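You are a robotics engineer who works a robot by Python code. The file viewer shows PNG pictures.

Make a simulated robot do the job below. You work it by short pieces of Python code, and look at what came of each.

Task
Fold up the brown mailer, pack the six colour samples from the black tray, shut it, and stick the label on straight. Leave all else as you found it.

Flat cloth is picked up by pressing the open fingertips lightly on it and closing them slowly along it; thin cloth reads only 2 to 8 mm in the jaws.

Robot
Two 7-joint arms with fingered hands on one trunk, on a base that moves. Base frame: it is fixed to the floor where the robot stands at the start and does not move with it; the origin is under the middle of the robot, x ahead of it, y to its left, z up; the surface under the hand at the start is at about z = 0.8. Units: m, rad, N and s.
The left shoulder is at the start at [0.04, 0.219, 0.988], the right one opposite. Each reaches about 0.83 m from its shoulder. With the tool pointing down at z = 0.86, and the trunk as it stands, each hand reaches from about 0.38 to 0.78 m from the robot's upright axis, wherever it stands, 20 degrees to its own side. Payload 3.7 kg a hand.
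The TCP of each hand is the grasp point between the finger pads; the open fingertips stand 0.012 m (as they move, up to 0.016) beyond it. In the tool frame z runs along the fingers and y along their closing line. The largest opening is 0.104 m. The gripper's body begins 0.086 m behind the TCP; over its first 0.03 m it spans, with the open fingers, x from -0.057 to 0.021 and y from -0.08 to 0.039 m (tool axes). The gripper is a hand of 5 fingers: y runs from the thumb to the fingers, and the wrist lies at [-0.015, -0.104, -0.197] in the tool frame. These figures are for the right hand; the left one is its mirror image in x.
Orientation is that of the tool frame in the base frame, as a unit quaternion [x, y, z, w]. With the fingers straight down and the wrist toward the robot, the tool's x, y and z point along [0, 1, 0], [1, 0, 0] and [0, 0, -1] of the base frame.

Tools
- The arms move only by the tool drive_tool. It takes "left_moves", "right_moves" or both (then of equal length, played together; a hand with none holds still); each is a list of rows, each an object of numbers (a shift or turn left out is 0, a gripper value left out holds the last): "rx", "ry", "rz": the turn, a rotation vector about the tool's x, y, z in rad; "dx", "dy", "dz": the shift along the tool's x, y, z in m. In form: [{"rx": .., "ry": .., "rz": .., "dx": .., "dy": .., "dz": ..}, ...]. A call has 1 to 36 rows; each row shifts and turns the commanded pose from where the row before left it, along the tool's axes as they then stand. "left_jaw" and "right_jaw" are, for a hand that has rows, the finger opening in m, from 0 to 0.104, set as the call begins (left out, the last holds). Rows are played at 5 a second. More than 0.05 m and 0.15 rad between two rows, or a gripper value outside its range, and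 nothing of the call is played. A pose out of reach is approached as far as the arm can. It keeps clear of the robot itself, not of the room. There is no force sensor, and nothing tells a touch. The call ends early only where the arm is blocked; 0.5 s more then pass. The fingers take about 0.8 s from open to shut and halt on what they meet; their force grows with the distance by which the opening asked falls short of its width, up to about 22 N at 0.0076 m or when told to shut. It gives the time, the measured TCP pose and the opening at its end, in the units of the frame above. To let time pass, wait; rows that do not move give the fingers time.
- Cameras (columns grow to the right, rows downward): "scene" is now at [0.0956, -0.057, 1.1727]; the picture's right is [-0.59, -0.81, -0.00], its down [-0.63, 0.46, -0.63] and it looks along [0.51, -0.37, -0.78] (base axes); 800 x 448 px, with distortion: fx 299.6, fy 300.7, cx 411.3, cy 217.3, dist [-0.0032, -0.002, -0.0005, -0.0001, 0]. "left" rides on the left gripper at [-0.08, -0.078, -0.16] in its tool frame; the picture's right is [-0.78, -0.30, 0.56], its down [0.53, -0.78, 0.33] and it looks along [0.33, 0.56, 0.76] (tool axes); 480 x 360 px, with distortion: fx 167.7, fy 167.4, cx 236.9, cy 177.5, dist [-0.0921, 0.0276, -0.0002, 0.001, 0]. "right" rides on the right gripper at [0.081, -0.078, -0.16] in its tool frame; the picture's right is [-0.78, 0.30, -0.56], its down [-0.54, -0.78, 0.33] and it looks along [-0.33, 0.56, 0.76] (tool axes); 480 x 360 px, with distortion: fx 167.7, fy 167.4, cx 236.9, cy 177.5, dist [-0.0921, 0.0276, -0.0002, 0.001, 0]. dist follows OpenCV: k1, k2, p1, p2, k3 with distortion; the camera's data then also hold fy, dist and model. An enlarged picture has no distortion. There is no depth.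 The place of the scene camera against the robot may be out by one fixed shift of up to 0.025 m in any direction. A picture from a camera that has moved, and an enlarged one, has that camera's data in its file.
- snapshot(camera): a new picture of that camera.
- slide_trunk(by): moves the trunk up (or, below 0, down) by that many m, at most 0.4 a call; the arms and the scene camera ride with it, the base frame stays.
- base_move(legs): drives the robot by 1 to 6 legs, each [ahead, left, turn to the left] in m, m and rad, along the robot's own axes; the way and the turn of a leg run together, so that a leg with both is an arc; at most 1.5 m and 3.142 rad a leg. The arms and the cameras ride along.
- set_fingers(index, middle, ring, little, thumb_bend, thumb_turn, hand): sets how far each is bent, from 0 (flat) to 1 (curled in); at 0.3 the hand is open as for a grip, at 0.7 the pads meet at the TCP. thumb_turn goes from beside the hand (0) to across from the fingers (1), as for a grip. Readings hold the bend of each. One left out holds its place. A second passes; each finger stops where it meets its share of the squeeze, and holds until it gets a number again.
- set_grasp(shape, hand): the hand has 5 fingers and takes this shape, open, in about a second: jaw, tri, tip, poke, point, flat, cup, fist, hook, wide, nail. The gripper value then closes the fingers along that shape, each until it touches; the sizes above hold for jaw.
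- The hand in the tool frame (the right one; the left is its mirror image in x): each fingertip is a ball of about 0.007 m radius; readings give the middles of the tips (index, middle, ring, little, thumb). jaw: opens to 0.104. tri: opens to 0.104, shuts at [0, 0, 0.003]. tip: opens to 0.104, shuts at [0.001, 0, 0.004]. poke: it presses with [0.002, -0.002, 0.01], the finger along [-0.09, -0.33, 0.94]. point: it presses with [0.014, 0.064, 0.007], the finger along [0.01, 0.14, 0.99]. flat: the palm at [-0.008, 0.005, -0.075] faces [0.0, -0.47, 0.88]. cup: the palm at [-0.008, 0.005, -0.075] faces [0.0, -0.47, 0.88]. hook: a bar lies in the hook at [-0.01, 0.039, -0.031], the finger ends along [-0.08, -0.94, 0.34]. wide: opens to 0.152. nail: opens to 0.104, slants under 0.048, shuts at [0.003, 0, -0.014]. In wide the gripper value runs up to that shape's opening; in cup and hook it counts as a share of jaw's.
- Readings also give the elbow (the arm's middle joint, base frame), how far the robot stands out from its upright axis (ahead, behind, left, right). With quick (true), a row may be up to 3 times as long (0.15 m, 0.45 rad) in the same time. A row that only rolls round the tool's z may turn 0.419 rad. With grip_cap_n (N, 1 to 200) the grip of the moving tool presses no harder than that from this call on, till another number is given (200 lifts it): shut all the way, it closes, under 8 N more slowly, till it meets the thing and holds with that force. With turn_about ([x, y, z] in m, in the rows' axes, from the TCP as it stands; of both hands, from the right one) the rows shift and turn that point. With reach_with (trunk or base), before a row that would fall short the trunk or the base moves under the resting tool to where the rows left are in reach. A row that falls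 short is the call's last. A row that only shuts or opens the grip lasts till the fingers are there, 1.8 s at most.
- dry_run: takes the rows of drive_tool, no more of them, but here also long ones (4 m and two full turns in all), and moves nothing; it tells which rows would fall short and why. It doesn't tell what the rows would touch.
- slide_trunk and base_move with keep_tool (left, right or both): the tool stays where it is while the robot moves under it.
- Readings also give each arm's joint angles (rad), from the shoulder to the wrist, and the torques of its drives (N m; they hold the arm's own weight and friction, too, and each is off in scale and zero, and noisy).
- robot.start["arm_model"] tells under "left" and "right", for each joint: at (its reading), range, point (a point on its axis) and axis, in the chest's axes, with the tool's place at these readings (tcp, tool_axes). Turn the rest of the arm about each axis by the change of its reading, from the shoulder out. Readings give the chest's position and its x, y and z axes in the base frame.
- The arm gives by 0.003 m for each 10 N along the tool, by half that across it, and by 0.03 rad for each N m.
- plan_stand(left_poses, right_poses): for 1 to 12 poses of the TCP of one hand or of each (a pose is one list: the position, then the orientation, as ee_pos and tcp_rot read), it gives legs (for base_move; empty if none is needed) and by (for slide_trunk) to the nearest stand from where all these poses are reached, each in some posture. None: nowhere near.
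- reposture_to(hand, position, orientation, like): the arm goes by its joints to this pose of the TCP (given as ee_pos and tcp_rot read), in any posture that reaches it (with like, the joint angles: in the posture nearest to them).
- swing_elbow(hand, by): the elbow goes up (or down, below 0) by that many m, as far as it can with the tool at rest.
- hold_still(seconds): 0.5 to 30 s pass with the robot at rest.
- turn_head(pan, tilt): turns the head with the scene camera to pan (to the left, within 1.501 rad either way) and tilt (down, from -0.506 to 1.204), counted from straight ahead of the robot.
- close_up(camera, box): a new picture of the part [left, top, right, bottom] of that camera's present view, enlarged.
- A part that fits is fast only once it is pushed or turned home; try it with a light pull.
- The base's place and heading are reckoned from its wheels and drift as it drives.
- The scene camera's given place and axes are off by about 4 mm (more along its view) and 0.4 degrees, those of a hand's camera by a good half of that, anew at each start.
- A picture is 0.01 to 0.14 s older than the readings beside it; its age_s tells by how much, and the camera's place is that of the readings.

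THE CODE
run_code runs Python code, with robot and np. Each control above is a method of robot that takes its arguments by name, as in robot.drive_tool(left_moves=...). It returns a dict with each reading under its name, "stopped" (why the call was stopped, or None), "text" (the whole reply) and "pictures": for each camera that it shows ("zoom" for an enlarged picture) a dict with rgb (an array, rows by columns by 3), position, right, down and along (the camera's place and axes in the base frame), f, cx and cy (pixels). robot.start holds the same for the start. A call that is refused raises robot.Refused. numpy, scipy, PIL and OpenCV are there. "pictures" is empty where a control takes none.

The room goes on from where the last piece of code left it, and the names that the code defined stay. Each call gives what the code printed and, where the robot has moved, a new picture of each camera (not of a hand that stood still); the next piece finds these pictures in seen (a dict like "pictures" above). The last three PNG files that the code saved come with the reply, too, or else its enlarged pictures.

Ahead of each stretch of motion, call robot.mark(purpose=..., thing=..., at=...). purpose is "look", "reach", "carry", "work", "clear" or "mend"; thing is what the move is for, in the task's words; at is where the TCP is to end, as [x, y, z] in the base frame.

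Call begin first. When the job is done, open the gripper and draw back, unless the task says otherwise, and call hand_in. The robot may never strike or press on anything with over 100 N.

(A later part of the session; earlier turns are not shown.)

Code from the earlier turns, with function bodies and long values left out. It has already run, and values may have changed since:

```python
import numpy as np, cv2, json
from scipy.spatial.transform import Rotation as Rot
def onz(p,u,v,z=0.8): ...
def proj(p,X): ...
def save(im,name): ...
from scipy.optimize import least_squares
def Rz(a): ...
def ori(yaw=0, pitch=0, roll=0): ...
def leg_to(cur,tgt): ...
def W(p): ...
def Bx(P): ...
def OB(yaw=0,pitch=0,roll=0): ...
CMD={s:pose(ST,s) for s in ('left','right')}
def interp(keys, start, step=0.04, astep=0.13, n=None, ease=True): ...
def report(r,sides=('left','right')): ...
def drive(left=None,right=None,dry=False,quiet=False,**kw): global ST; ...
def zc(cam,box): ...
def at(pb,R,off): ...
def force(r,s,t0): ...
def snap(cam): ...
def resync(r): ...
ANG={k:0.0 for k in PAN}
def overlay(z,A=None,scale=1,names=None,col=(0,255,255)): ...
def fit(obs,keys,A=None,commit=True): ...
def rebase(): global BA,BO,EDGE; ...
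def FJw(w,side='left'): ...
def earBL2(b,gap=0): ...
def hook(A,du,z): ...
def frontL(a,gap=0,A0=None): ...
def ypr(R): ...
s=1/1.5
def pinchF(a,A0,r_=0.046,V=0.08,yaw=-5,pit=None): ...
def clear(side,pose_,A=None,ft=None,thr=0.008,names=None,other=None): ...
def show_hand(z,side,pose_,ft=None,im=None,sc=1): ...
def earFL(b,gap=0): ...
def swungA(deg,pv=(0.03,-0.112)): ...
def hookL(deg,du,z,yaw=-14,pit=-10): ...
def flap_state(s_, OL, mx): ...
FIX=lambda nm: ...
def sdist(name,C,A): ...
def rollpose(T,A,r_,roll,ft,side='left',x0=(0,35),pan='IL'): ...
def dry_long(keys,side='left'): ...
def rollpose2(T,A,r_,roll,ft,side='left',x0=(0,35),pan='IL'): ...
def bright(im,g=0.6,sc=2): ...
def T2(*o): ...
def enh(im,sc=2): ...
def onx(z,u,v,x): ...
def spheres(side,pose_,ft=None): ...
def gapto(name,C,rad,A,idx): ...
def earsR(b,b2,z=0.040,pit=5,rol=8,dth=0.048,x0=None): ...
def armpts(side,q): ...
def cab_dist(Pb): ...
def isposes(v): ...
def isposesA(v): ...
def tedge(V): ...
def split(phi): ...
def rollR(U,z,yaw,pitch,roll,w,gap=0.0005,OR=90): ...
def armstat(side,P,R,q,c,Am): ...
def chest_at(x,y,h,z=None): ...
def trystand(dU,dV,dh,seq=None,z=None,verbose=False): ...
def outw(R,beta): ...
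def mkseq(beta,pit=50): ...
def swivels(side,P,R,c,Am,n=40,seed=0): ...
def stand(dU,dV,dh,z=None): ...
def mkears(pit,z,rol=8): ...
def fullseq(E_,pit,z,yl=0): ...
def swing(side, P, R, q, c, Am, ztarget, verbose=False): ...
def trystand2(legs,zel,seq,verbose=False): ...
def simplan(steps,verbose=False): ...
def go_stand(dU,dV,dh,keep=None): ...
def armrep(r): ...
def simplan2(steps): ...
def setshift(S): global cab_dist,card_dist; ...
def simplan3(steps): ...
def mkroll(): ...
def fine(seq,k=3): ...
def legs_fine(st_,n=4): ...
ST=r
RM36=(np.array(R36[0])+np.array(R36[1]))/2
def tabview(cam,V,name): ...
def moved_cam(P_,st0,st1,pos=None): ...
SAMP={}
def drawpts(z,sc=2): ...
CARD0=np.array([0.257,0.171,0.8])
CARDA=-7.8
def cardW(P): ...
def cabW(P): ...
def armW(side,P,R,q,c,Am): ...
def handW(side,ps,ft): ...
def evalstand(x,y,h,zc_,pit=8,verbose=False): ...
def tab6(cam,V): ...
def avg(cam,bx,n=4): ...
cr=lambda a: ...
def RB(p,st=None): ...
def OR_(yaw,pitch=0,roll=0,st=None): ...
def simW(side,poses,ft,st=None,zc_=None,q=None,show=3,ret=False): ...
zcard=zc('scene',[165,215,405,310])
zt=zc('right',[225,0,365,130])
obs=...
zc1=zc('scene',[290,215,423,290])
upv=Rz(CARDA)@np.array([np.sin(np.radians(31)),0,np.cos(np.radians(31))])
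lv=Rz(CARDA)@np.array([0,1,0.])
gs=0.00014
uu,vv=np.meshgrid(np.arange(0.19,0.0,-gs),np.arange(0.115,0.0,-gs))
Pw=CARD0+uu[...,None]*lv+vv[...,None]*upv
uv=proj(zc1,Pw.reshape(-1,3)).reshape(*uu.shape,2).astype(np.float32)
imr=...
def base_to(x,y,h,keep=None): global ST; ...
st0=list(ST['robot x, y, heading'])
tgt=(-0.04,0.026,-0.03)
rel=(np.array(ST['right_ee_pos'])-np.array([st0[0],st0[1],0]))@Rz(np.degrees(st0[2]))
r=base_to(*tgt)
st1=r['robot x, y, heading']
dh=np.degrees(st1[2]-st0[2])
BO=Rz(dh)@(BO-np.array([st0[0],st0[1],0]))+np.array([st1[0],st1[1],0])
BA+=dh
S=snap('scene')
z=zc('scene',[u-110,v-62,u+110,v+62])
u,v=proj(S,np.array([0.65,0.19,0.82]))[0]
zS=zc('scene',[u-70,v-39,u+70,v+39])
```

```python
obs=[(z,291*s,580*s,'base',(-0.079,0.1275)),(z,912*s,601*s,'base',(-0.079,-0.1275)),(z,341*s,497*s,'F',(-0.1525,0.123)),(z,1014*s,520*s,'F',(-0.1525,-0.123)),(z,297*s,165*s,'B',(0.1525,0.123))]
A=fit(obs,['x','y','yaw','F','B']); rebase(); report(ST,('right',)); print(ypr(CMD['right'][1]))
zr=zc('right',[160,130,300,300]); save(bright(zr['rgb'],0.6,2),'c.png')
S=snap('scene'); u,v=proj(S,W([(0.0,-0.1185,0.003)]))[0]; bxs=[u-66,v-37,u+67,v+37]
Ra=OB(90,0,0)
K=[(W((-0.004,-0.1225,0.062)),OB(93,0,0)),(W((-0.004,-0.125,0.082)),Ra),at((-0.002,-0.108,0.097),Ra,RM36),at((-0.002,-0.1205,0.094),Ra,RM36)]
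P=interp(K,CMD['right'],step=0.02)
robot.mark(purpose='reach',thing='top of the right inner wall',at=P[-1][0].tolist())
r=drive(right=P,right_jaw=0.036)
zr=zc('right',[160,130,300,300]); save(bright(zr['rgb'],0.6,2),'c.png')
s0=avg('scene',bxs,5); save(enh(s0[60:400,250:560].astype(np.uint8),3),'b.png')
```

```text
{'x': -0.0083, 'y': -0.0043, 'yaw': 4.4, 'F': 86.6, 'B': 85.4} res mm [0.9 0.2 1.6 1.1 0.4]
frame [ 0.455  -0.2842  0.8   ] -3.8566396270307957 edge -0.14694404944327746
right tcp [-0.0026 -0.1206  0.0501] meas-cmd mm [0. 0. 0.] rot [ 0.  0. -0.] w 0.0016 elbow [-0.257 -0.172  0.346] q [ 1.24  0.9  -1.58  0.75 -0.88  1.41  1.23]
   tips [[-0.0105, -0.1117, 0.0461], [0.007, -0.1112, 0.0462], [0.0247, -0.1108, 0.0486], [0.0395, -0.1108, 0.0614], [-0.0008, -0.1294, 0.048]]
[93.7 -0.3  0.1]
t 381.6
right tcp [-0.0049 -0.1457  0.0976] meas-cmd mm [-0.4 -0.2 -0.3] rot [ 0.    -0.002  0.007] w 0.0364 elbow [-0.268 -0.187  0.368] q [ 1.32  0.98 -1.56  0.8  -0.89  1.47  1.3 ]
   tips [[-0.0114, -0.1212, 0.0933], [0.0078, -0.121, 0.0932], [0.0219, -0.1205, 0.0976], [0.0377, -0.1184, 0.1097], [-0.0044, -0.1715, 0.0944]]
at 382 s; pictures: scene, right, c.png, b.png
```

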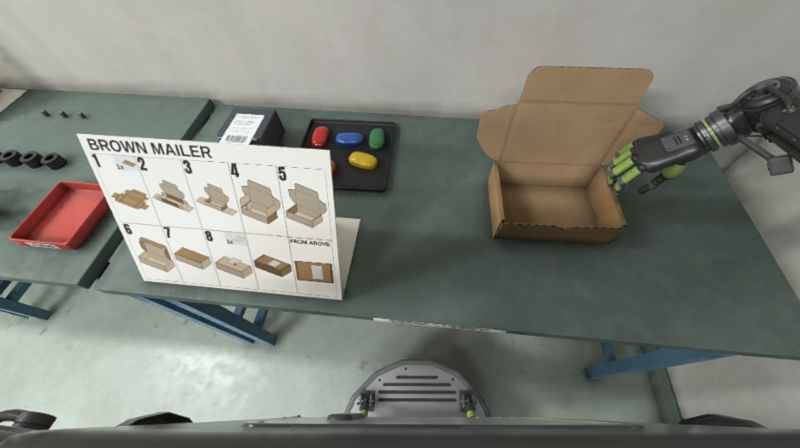

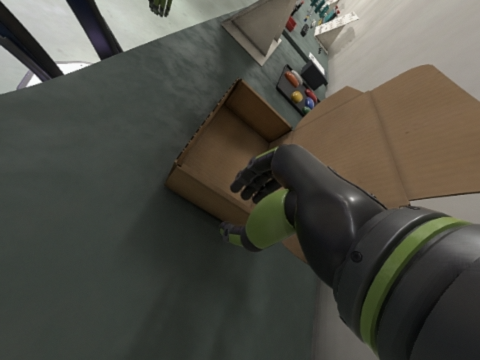

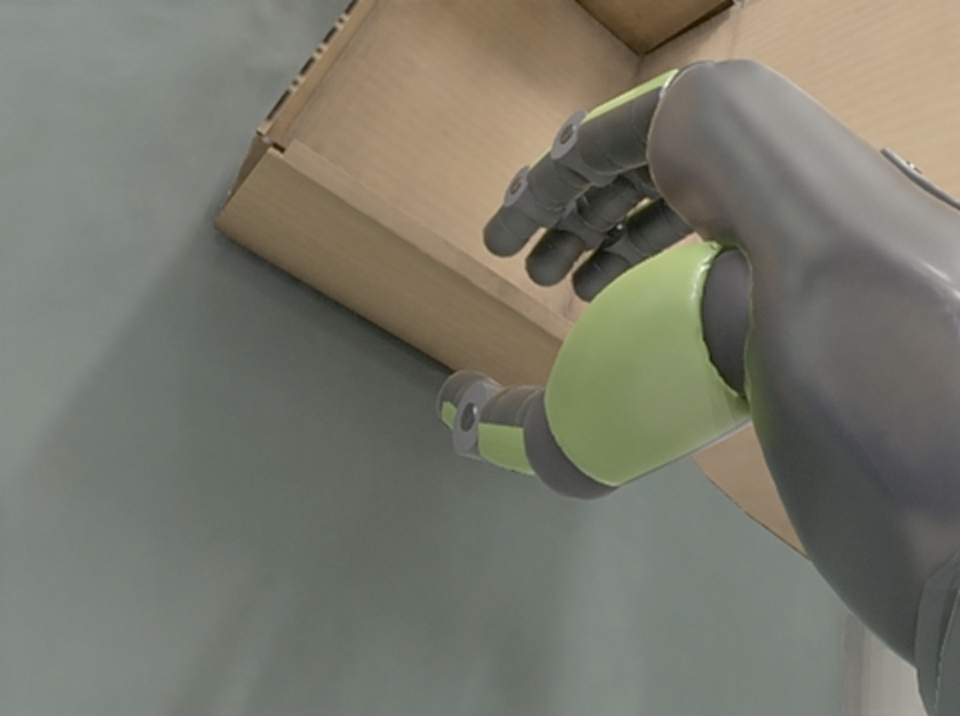

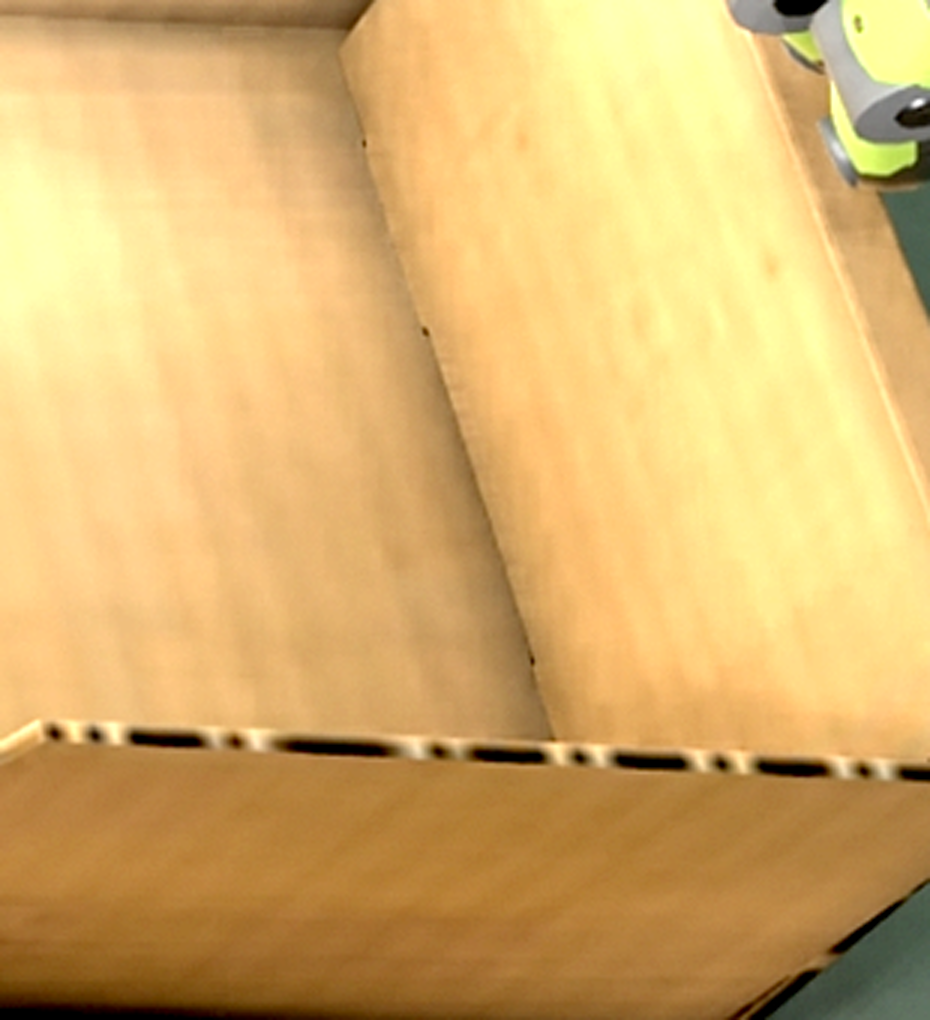

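```python
pts_=[Bx(onz(zr,u/2,v/2,0.8775)) for u,v in [(295,140),(284,151),(480,261),(470,276)]]; print(np.round(pts_,4))
dV=(pts_[2][1]-0.0028)-(-0.1211); print(dV); assert abs(dV)<0.007
t0R=np.array(ST['right_joint torques']); p,R=CMD['right']
P=[(p+Rz(BA)@np.array([0,dV-0.001*(d>0.012),-d]),R) for d in (0.006,0.012,0.018,0.023,0.023)]
robot.mark(purpose='work',thing='tabs of the right inner wall',at=P[-1][0].tolist())
r=drive(right=P); print(force(r,'right',t0R))
s1=avg('scene',bxs,5); save(np.hstack([enh(a[60:340,330:500].astype(np.uint8),3.5) for a in (s0,s1)]),'b.png')
```

```text
[[-0.0758 -0.121   0.0775]
 [-0.0766 -0.1261  0.0775]
 [-0.0057 -0.1217  0.0775]
 [-0.0071 -0.1284  0.0775]]
-0.003417844820659613
t 383.1
right tcp [-0.0033 -0.1479  0.0848] meas-cmd mm [1.2 2.  9.9] rot [ 0.018 -0.011  0.005] w 0.0376 elbow [-0.264 -0.18   0.36 ] q [ 1.28  0.94 -1.55  0.71 -0.87  1.48  1.24]
   tips [[-0.0097, -0.1233, 0.0809], [0.0074, -0.1253, 0.0835], [0.0236, -0.1228, 0.0855], [0.0393, -0.1209, 0.0978], [-0.0028, -0.1737, 0.0811]]
[ -6.   -1.2 -19. ]
at 383 s; pictures: scene, right, b.png
```

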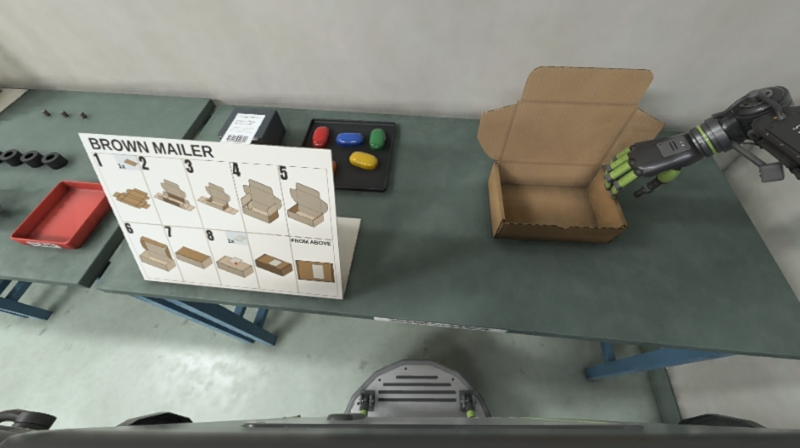

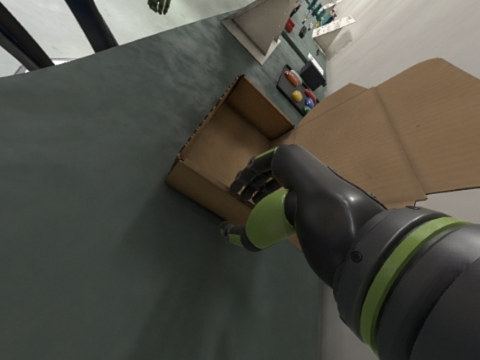

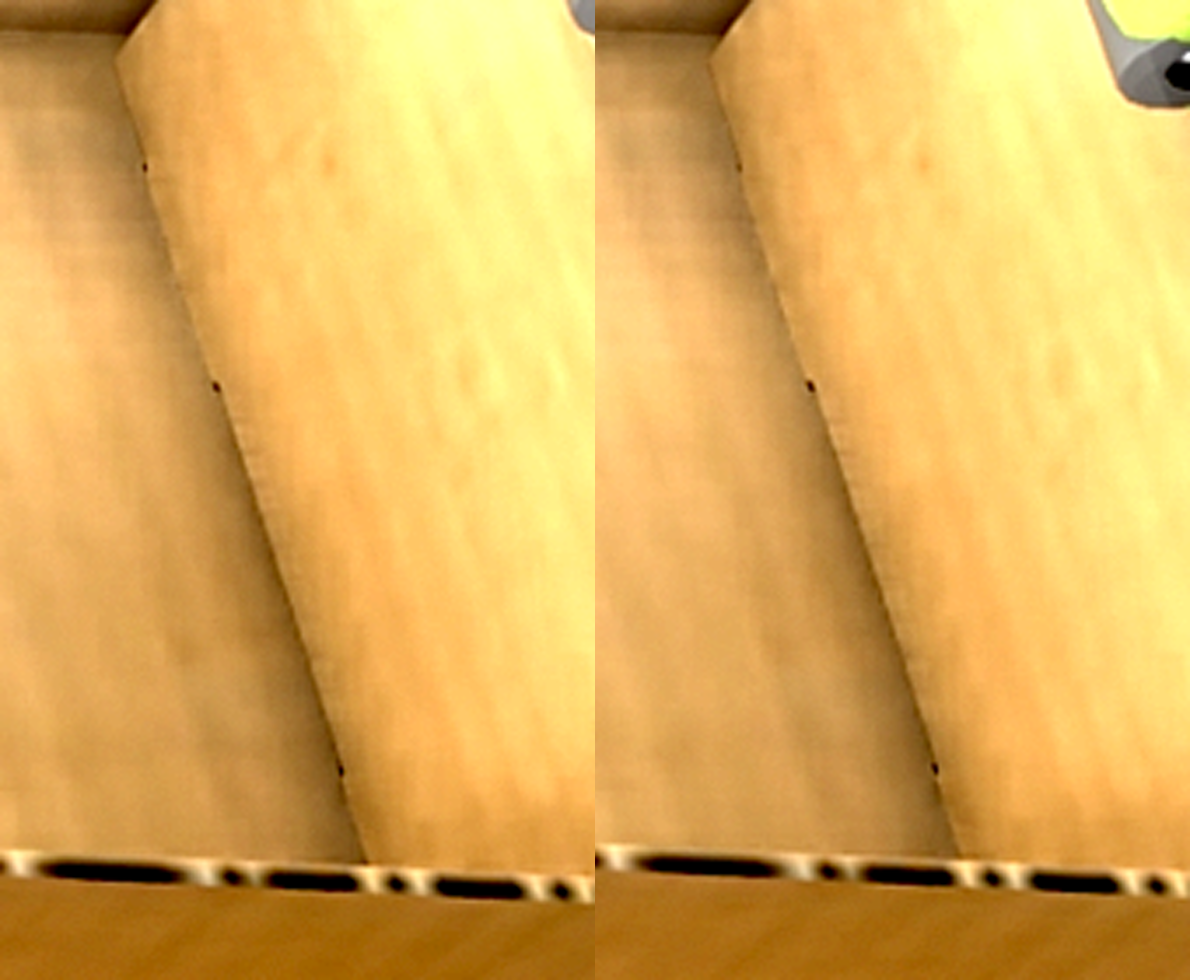

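```python
p,R=CMD['right']
P=[(p+Rz(BA)@np.array([-0.001,-0.001,-d]),R) for d in (0.004,0.008,0.008)]
r=drive(right=P); print(force(r,'right',t0R))
s2=avg('scene',bxs,5); save(np.hstack([enh(a[60:340,330:500].astype(np.uint8),3.5) for a in (s0,s2)]),'b.png')
zr=zc('right',[160,130,300,300]); save(bright(zr['rgb'],0.6,2),'c.png')
```

```text
t 384.2
right tcp [-0.0042 -0.1463  0.0831] meas-cmd mm [ 1.3  4.6 16.2] rot [ 0.029 -0.021  0.005] w 0.0362 elbow [-0.258 -0.175  0.356] q [ 1.27  0.94 -1.54  0.7  -0.85  1.48  1.22]
   tips [[-0.0105, -0.1216, 0.0794], [0.0065, -0.1236, 0.0822], [0.0227, -0.1212, 0.0843], [0.0383, -0.1194, 0.0968], [-0.0037, -0.172, 0.0792]]
[ -5.3  -1.8 -36.2]
at 384 s; pictures: scene, b.png, c.png
```

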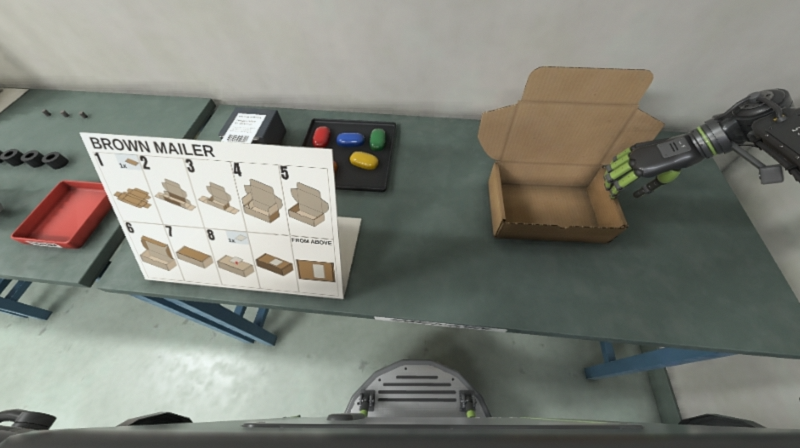

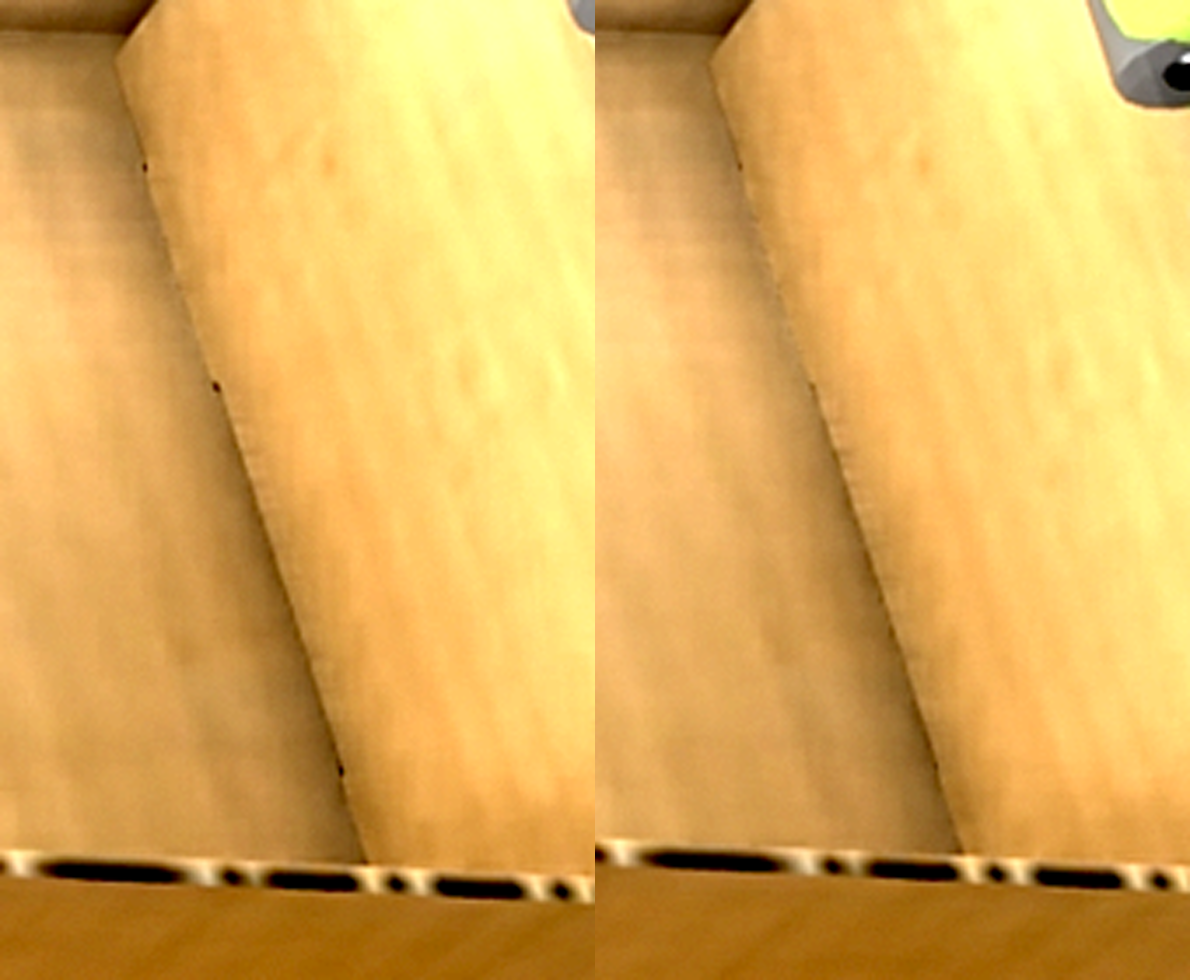

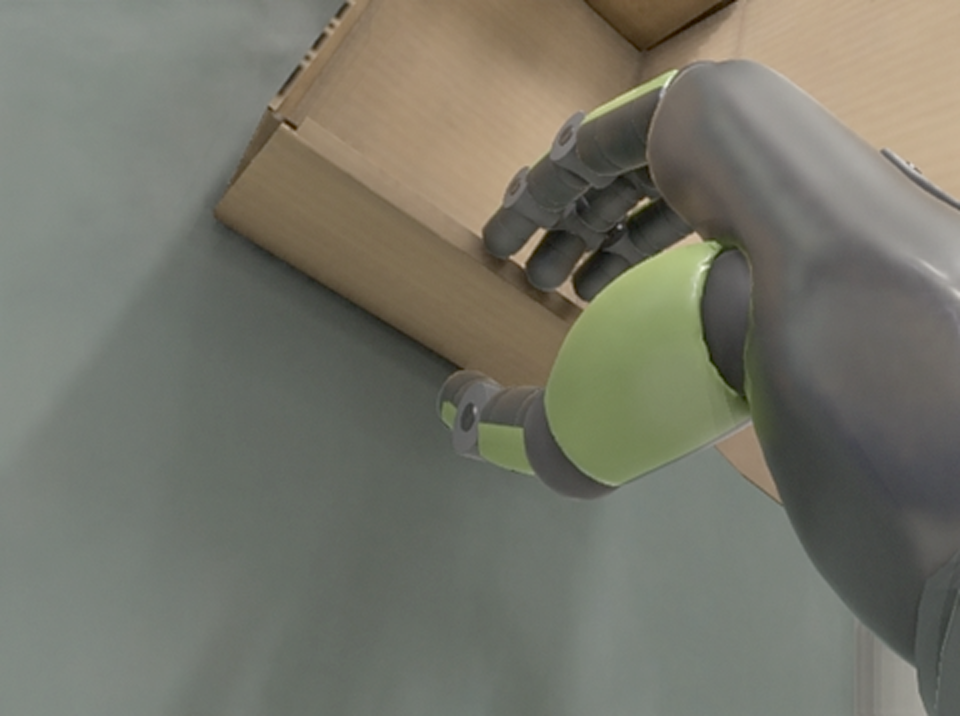

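```python
S=snap('scene'); u,v=proj(S,np.array([0.65,0.19,0.82]))[0]; zS=zc('scene',[u-66,v-37,u+67,v+37])
zr=snap('right'); u,v=proj(zr,np.array([0.64,0.22,0.83]))[0]; zR=zc('right',[u-40,v-30,u+40,v+30]); save(bright(zR['rgb'],0.8,2.5),'a.png')
def masks(z):
    hsv=cv2.cvtColor(cv2.GaussianBlur(z['rgb'],(3,3),0),cv2.COLOR_RGB2HSV).astype(int); H,Sa,V=hsv[...,0],hsv[...,1],hsv[...,2]
    M=dict(red=((H<4)|(H>168))&(Sa>90)&(V>55),orange=(H>=4)&(H<=15)&(Sa>150)&(V>70),yellow=(H>18)&(H<32)&(Sa>130)&(V>70),green=(H>55)&(H<85)&(Sa>85)&(V>35),blue=(H>100)&(H<125)&(Sa>100)&(V>55))
    out={}
    for n,m in M.items():
        m=cv2.morphologyEx(m.astype(np.uint8),cv2.MORPH_OPEN,np.ones((3,3),np.uint8)); cs,_=cv2.findContours(m,cv2.RETR_EXTERNAL,cv2.CHAIN_APPROX_NONE)
        if cs:
            c_=max(cs,key=cv2.contourArea)
            if cv2.contourArea(c_)>60: out[n]=cv2.convexHull(c_)[:,0].astype(float)
    return out
mS=masks(zS); im=zS['rgb'].copy()
for n,c_ in mS.items(): cv2.polylines(im,[c_.astype(np.int32)],True,(255,255,255),1)
save(cv2.resize(im,None,fx=1.5,fy=1.5),'b.png')
```

```text
at 384 s; pictures: a.png, b.png
```

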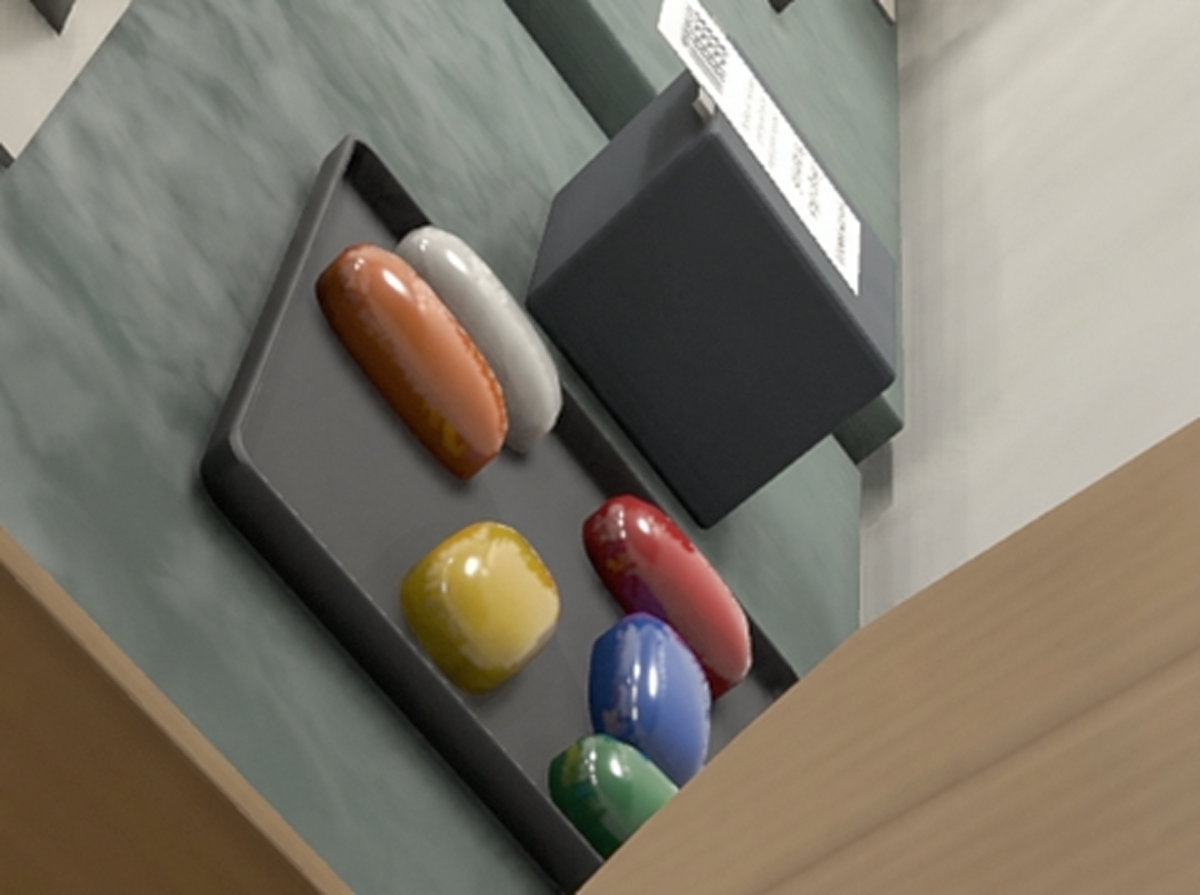

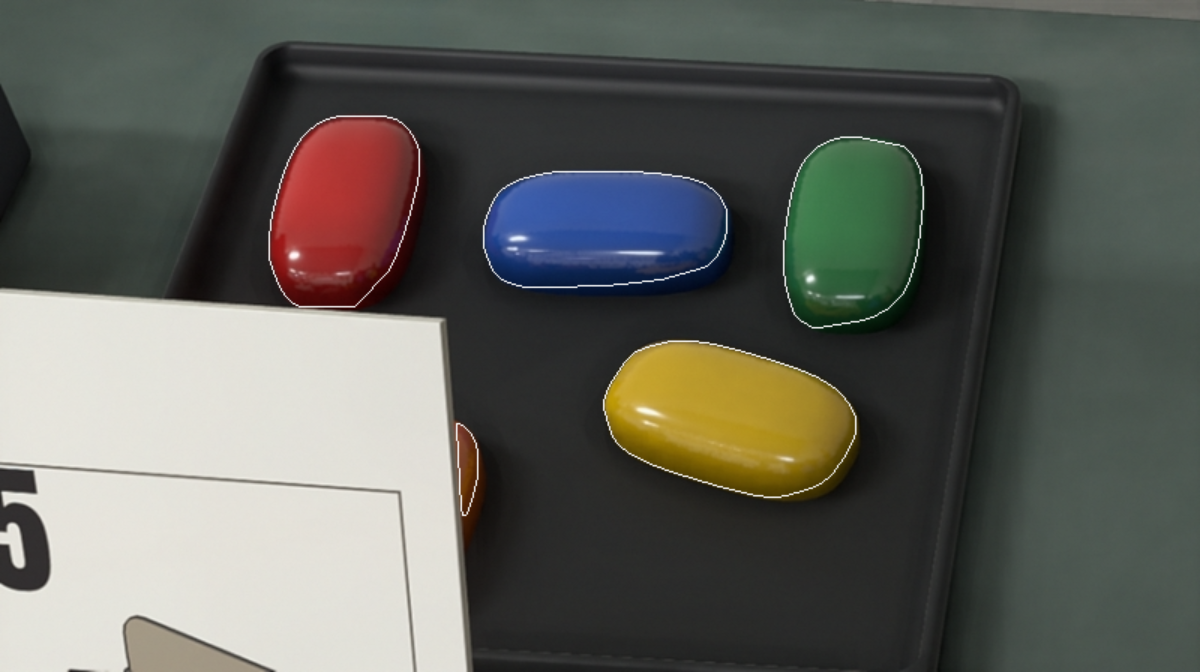

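```python
def masks(z):
    hsv=cv2.cvtColor(cv2.GaussianBlur(z['rgb'],(3,3),0),cv2.COLOR_RGB2HSV).astype(int); H,Sa,V=hsv[...,0],hsv[...,1],hsv[...,2]
    M=dict(red=((H<4)|(H>160))&(Sa>85)&(V>30),orange=(H>=4)&(H<=17)&(Sa>165)&(V>40),yellow=(H>18)&(H<34)&(Sa>130)&(V>40),green=(H>55)&(H<85)&(Sa>95)&(V>22),blue=(H>100)&(H<125)&(Sa>110)&(V>30))
    out={}
    for n,m in M.items():
        m=cv2.morphologyEx(m.astype(np.uint8),cv2.MORPH_OPEN,np.ones((3,3),np.uint8)); m=cv2.morphologyEx(m,cv2.MORPH_CLOSE,np.ones((7,7),np.uint8)); cs,_=cv2.findContours(m,cv2.RETR_EXTERNAL,cv2.CHAIN_APPROX_NONE)
        if cs:
            c_=max(cs,key=cv2.contourArea)
            if cv2.contourArea(c_)>60: out[n]=cv2.convexHull(c_)[:,0].astype(float)
    return out
th_,ph_=np.meshgrid(np.linspace(0,2*np.pi,48,endpoint=False),np.linspace(-np.pi/2,np.pi/2,17)); th_=th_.ravel(); ph_=ph_.ravel()
sp=lambda x,e:np.sign(x)*np.abs(x)**e
def peb(x,y,yaw,dims,z0=0.804):
    a,b,c_,e1,e2=dims
    L=np.c_[a*sp(np.cos(ph_),e1)*sp(np.cos(th_),e2),b*sp(np.cos(ph_),e1)*sp(np.sin(th_),e2),c_*sp(np.sin(ph_),e1)]
    return L@Rz(yaw).T+np.array([x,y,z0+c_])
DIRS=np.c_[np.cos(np.linspace(0,2*np.pi,20,endpoint=False)),np.sin(np.linspace(0,2*np.pi,20,endpoint=False))]
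def supres(z,c_,Pw): return ((proj(z,Pw)@DIRS.T).max(0)-(c_@DIRS.T).max(0)-0.3)*np.linalg.norm(Pw.mean(0)-z['position'])/z['f']*1000
mS=masks(zS); mR=masks(zR)
names=['red','blue','green','yellow','orange']; Y0=dict(red=-3,blue=88,green=-5,yellow=72,orange=-10)
views=[(zS,mS[n],i) for i,n in enumerate(names[:4])]+[(zR,mR['yellow'],3),(zR,mR['orange'],4)]
def f(x):
    dims=x[15:20]; sh=np.array([0,0,0.]); return np.concatenate([supres(z_,c_,peb(*x[3*i:3*i+3],dims,x[20])) for z_,c_,i in views]+[[(x[20]-0.804)*1000,(x[12]-SAMP['orange'][0])*300,(x[13]-SAMP['orange'][1])*300]])
x0=np.r_[np.concatenate([[SAMP[n][0],SAMP[n][1],Y0[n]] for n in names]),0.035,0.019,0.012,0.6,0.6,0.804]
o=least_squares(f,x0,x_scale=[0.001,0.001,1]*5+[0.001]*3+[0.1,0.1,0.001],loss='soft_l1'); x=o.x
DIMS=x[15:20]; print(DIMS.round(4),x[20].round(4),np.abs(o.fun).mean())
PEB={n:x[3*i:3*i+3].copy() for i,n in enumerate(names)}; print({n:v.round(4).tolist() for n,v in PEB.items()})
PEB['white']=np.array([SAMP['white'][0]+PEB['orange'][0]-SAMP['orange'][0],SAMP['white'][1]+PEB['orange'][1]-SAMP['orange'][1],-12.])
def drawpeb(z,sc,D=None,z0=0.804,im=None):
    im=cv2.resize(z['rgb'],None,fx=sc,fy=sc,interpolation=cv2.INTER_CUBIC) if im is None else im
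    for n,v in (D or PEB).items():
        Pw=peb(*v,DIMS,z0)
        if ((Pw-z['position'])@z['along']).min()>0.03: cv2.polylines(im,[cv2.convexHull((((proj(z,Pw)+0.5)*sc-0.5)).astype(np.int32))],True,(0,255,255),1,cv2.LINE_AA)
    return im
save(drawpeb(zS,1.5),'a.png'); save(drawpeb(zR,2.5),'b.png')
```

```text
code214:12: RuntimeWarning: divide by zero encountered in power
  sp=lambda x,e:np.sign(x)*np.abs(x)**e
code214:12: RuntimeWarning: invalid value encountered in multiply
  sp=lambda x,e:np.sign(x)*np.abs(x)**e
[0.0377 0.0208 0.0066 0.1852 0.6453] 0.8026 0.9221376336003997
{'red': [0.717, 0.2752, -2.9778], 'blue': [0.7046, 0.1929, 88.5548], 'green': [0.7028, 0.1165, -4.1302], 'yellow': [0.6249, 0.15, 67.71], 'orange': [0.5884, 0.2377, 15.1464]}
at 384 s; pictures: a.png, b.png
```

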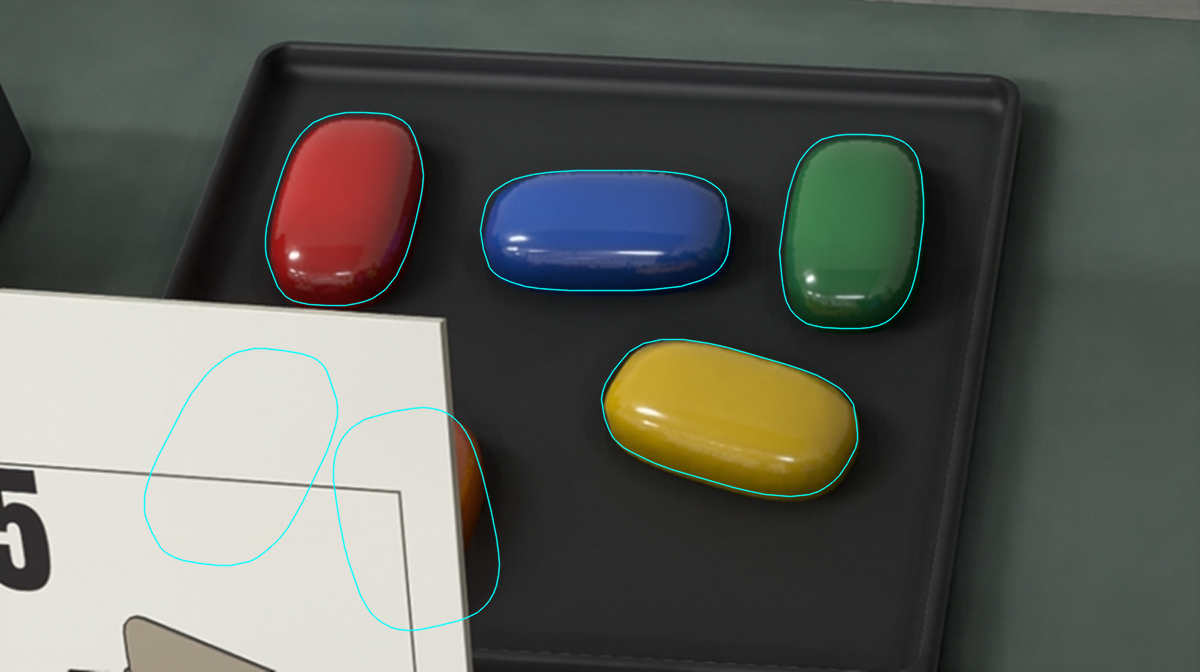

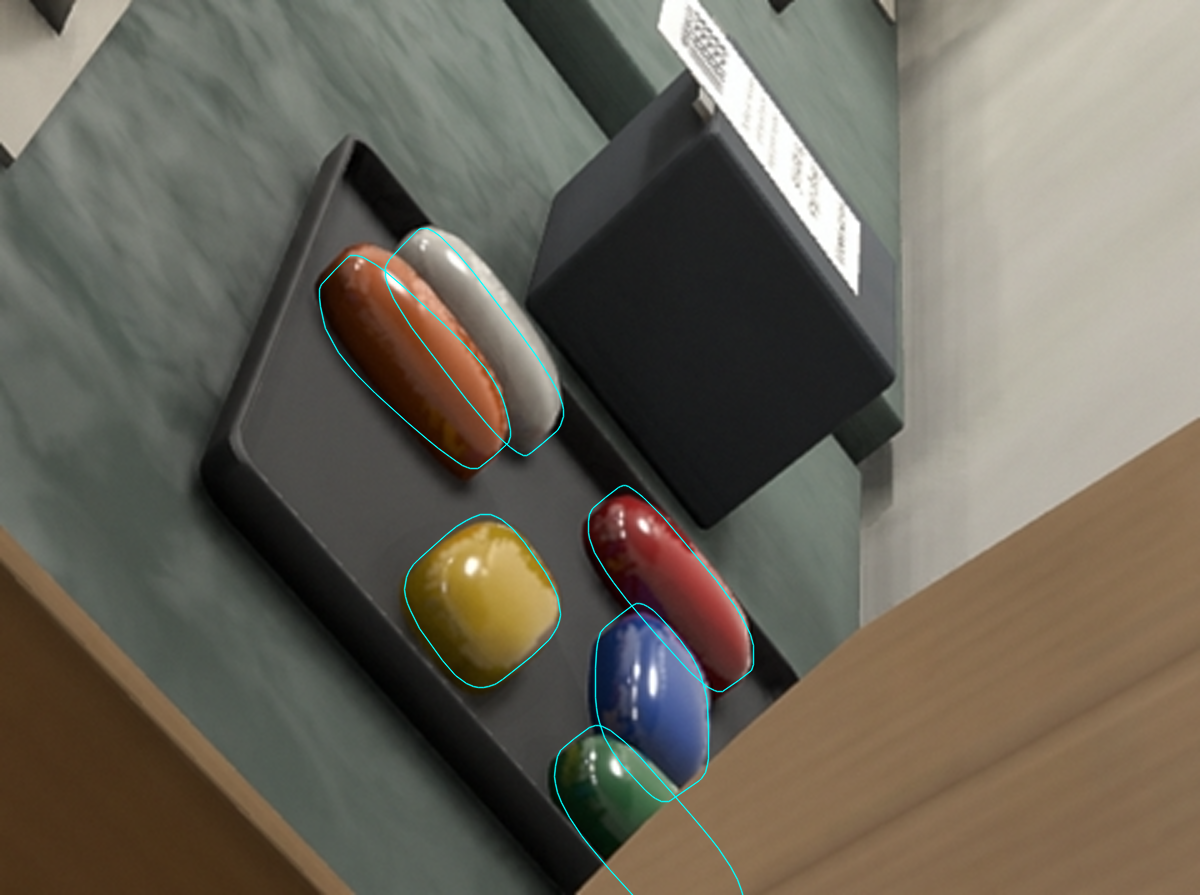

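```python
sp=lambda x,e:np.sign(x)*(np.abs(x)+1e-12)**e
mR['orange']=np.array([(318,292),(322,275),(335,260),(355,244),(370,244),(385,250),(440,300),(490,365),(508,420),(500,450),(468,481),(420,440),(360,365),(325,312)])/2.5
mR['yellow']=np.array([(402,595),(408,570),(440,540),(480,521),(510,527),(545,565),(560,605),(550,635),(510,675),(480,694),(455,685),(415,635)])/2.5
wh=np.array([(397,248),(410,232),(435,226),(470,250),(520,310),(558,375),(562,410),(545,438),(522,452)])/2.5
views=[(zS,mS[n],i) for i,n in enumerate(names[:4])]+[(zR,mR['yellow'],3),(zR,mR['orange'],4)]
up_=[i for i,d in enumerate(DIRS) if d@np.array([0.75,-0.66])>-0.05]
def f(x):
    dims=x[18:23]; R_=[supres(z_,c_,peb(*x[3*i:3*i+3],dims,x[23])) for z_,c_,i in views]
    R_.append(supres(zR,wh,peb(*x[15:18],dims,x[23]))[up_])
    R_.append([(x[23]-0.803)*2000,(x[21]-0.5)*5,(x[14]+12)*0.1,(x[17]+12)*0.1,(proj(zS,peb(*x[12:15],dims,x[23]))[:,0].max()-487/1.5)*0.5])
    return np.concatenate(R_)
x0=np.r_[np.concatenate([[PEB[n][0],PEB[n][1],Y0.get(n,-12)] for n in names+['white']]),0.037,0.02,0.011,0.5,0.6,0.803]
o=least_squares(f,x0,x_scale=[0.001,0.001,1]*6+[0.001]*3+[0.1,0.1,0.001],loss='soft_l1'); x=o.x
DIMS=x[18:23]; Z0=x[23]; print(DIMS.round(4),Z0.round(4),np.abs(o.fun).mean())
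PEB={n:x[3*i:3*i+3].copy() for i,n in enumerate(names+['white'])}; print({n:v.round(4).tolist() for n,v in PEB.items()})
save(drawpeb(zS,1.5,z0=Z0),'a.png'); save(drawpeb(zR,2.5,z0=Z0),'b.png')
print('tray',[onz(zS,u*s,v*s,0.814).round(3).tolist() for u,v in [(268,42),(1018,78),(940,670),(170,295)]])
print('tray near',[onz(zR,u/2.5,v/2.5,0.814).round(3).tolist() for u,v in [(348,137),(228,445)]])
```

```text
[0.0377 0.021  0.0088 0.3591 0.653 ] 0.8005 0.5697491975046468
{'red': [0.7168, 0.2751, -3.3745], 'blue': [0.7045, 0.1929, 88.8107], 'green': [0.7027, 0.1165, -4.2358], 'yellow': [0.6255, 0.1499, 68.2014], 'orange': [0.5897, 0.2436, -10.7141], 'white': [0.6158, 0.3018, -1.1462]}
tray [[0.791, 0.309, 0.814], [0.767, 0.065, 0.814], [0.526, 0.086, 0.814], [0.676, 0.322, 0.814]]
tray near [[0.546, 0.318, 0.814], [0.523, 0.087, 0.814]]
at 384 s; pictures: a.png, b.png
```

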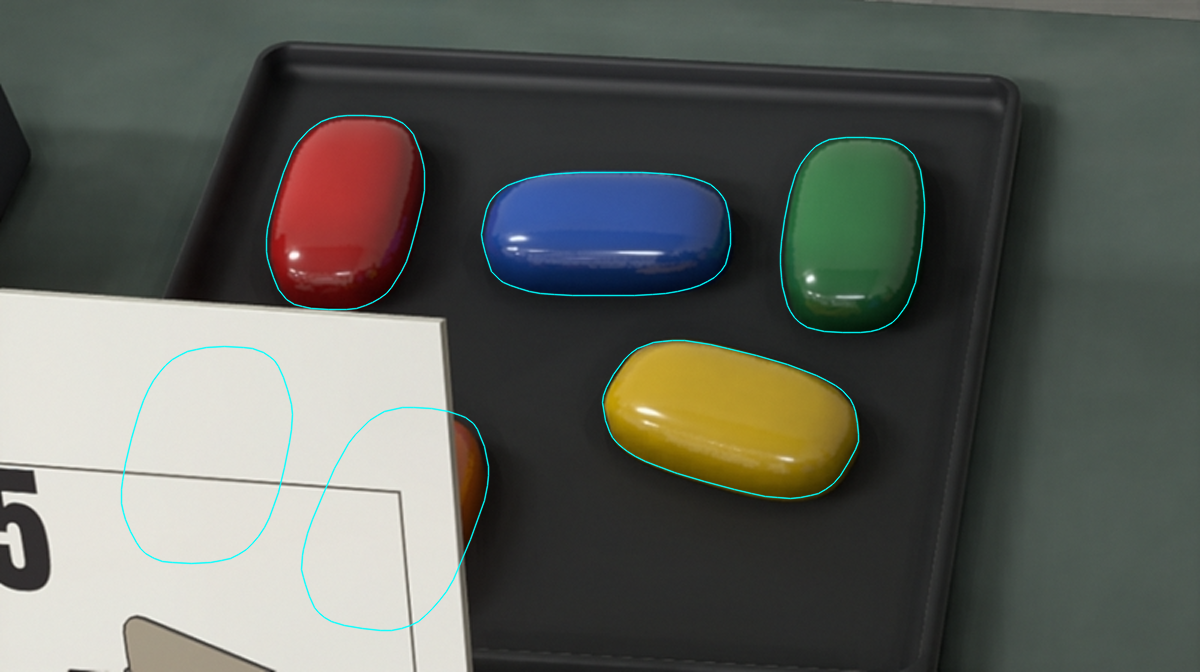

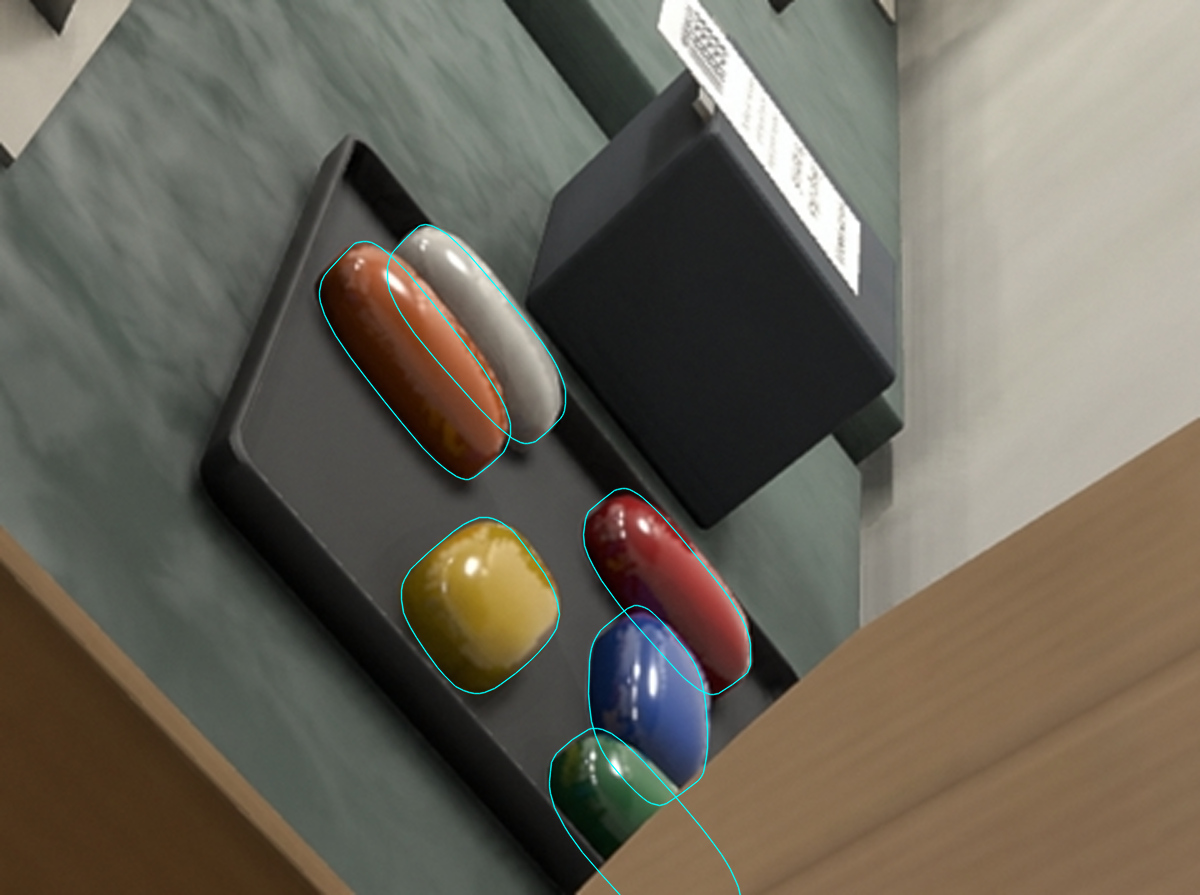

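```python
for u,v,zz in [(198,262,0.803),(512,572,0.801),(508,470,0.803),(270,228,0.803)]:
    p=onz(zt,u/2.5,v/2.5,zz); print(p.round(3),((p-CARD0)@Rz(CARDA)).round(3))
S=snap('scene')
for u,v,zz in [(343,299,0.8),(361,218,0.8),(331,150,1.06),(80,133,1.06)]:
    p=onz(S,u,v,zz); print(p.round(3),((p-CARD0)@Rz(CARDA)).round(3))
R54=FJw(0.054,'right')
def gpose(n,roll=0,dz=0,off=-0.004):
    x,y,yw=PEB[n]; yaw=(yw+90) if abs(yw)<45 else (yw-90)
    R=ori(yaw,0,0)@Rot.from_rotvec([0,np.radians(roll),0]).as_matrix()
    return (np.array([x,y,0.8125+dz])-R@np.array([off,0,0.0033]),R)
print(gpose('red',10)[1]@np.array([-0.015,-0.104,-0.197]))
def evalP(st,zc_=1.214,roll=-8):
    c,Am=chest_at(*st,zc_); print(st)
    for n in PEB:
        P,R=gpose(n,roll if n in('red','green') else 0)
        q,e,m,pw,seg,rad=armW('right',P,R,np.array([1.2,0.9,-1.5,1.0,-0.8,1.3,1.2]),c,Am); C,r_,nm=handW('right',(P,R),R54)
        print('  ',n,'e%.3f m%.2f arm%.3f hand%.3f'%(e,m,(cardW(seg)-rad).min(),(cardW(C)-r_).min()),pw[3].round(3),q.round(2))
evalP((0.055,0.14,0.58)); evalP((0.05,0.10,0.65)); evalP((0.06,0.17,0.45))
```

```text
[0.258 0.173 0.803] [0.001 0.002 0.003]
[0.447 0.149 0.801] [0.192 0.004 0.001]
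[0.447 0.232 0.803] [0.18  0.086 0.003]
[0.289 0.251 0.803] [0.021 0.083 0.003]
[0.256 0.172 0.8  ] [-0.001  0.001  0.   ]
[0.449 0.148 0.8  ] [0.194 0.003 0.   ]
[0.409 0.156 1.06 ] [0.153 0.005 0.26 ]
[0.46  0.575 1.06 ] [0.146 0.428 0.26 ]
[ 0.0428 -0.1067  0.1914]
(0.055, 0.14, 0.58)
   red e0.000 m0.81 arm0.136 hand0.131 [ 0.509 -0.021  1.135] [ 1.27  0.62 -1.76  0.91 -1.04  0.59  2.13]
   blue e0.000 m0.00 arm0.113 hand0.129 [0.518 0.01  1.234] [ 1.69  0.52 -2.57  1.41  0.95 -0.74  2.04]
   green e0.000 m0.88 arm0.216 hand0.158 [ 0.482 -0.156  1.15 ] [ 1.18  1.06 -1.68  1.25 -1.01  0.58  1.97]
   yellow e0.000 m0.02 arm0.055 hand0.055 [ 0.518 -0.005  1.242] [ 1.72  0.57 -2.54  1.71  0.95 -1.09  2.46]
   orange e0.012 m0.00 arm0.113 hand0.024 [ 0.512 -0.085  1.189] [ 1.49  0.84 -2.16  1.58 -1.57  0.28  3.  ]
   white e0.000 m0.54 arm0.121 hand0.056 [ 0.513 -0.036  1.153] [ 1.34  0.67 -1.89  1.26 -1.16  0.5   2.47]
(0.05, 0.1, 0.65)
   red e0.000 m0.80 arm0.142 hand0.131 [ 0.514 -0.026  1.135] [ 1.28  0.61 -1.77  0.86 -1.03  0.57  2.16]
   blue e0.000 m0.00 arm0.114 hand0.129 [0.52  0.006 1.232] [ 1.68  0.51 -2.57  1.36  1.01 -0.76  2.03]
   green e0.000 m0.85 arm0.233 hand0.158 [ 0.496 -0.169  1.153] [ 1.2   1.07 -1.71  1.26 -1.05  0.53  2.06]
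   yellow e0.000 m0.04 arm0.055 hand0.055 [ 0.522 -0.009  1.239] [ 1.71  0.56 -2.52  1.67  1.   -1.11  2.46]
   orange e0.017 m0.00 arm0.112 hand0.024 [ 0.504 -0.121  1.124] [ 1.11  0.9  -1.58  1.55 -1.82  0.56  3.  ]
   white e0.000 m0.50 arm0.124 hand0.056 [ 0.519 -0.038  1.153] [ 1.35  0.66 -1.91  1.21 -1.15  0.49  2.5 ]
(0.06, 0.17, 0.45)
   red e0.000 m0.77 arm0.117 hand0.131 [ 0.49  -0.006  1.127] [ 1.26  0.48 -1.72  0.81 -1.02  0.66  2.03]
   blue e0.000 m0.00 arm0.105 hand0.129 [0.501 0.017 1.233] [ 1.68  0.41 -2.57  1.36  0.98 -0.69  1.99]
   green e0.000 m0.89 arm0.208 hand0.158 [ 0.464 -0.141  1.141] [ 1.2   0.92 -1.67  1.15 -1.    0.65  1.89]
   yellow e0.000 m0.00 arm0.055 hand0.055 [0.501 0.003 1.247] [ 1.73  0.45 -2.57  1.68  0.96 -1.03  2.43]
   orange e0.000 m0.14 arm0.110 hand0.024 [ 0.491 -0.086  1.178] [ 1.45  0.75 -2.08  1.53 -1.44  0.34  2.86]
   white e0.000 m0.63 arm0.109 hand0.056 [ 0.494 -0.03   1.144] [ 1.33  0.57 -1.86  1.2  -1.13  0.56  2.38]
at 384 s; pictures: none, as the robot has not moved
```

```python
def cardW(P):
    d=(np.atleast_2d(P)-CARD0)@Rz(CARDA); x,y,zz=d[:,0],d[:,1],d[:,2]; Q=np.c_[x,zz]
    def sg(a,b):
        a=np.array(a);b=np.array(b); t=np.clip((Q-a)@(b-a)/((b-a)@(b-a)),0,1); return np.linalg.norm(Q-a-t[:,None]*(b-a),axis=1)
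    dy=lambda a,b:np.maximum(np.maximum(a-y,y-b),0)
    d1=np.hypot(np.minimum(sg((0,0),(0.155,0.262)),sg((0,0),(0.194,0))),dy(0,0.43))
    ins=(x>zz*0.59)&(x<0.182-zz*0.1)&(zz<0.262)&(zz>0)
    d2=np.hypot(np.where(ins,0,np.minimum(sg((0.182,0),(0.155,0.262)),sg((0,0),(0.155,0.262)))),dy(0.08,0.35))
    return np.minimum(d1,d2)
# refit the box with the lid
S=snap('scene'); u,v=proj(S,W((0.02,0,0.13)))[0]; z=zc('scene',[u-170,v-95,u+170,v+95]); save(overlay(z,ANG,1.5),'a.png')
```

```text
at 384 s; pictures: a.png
```

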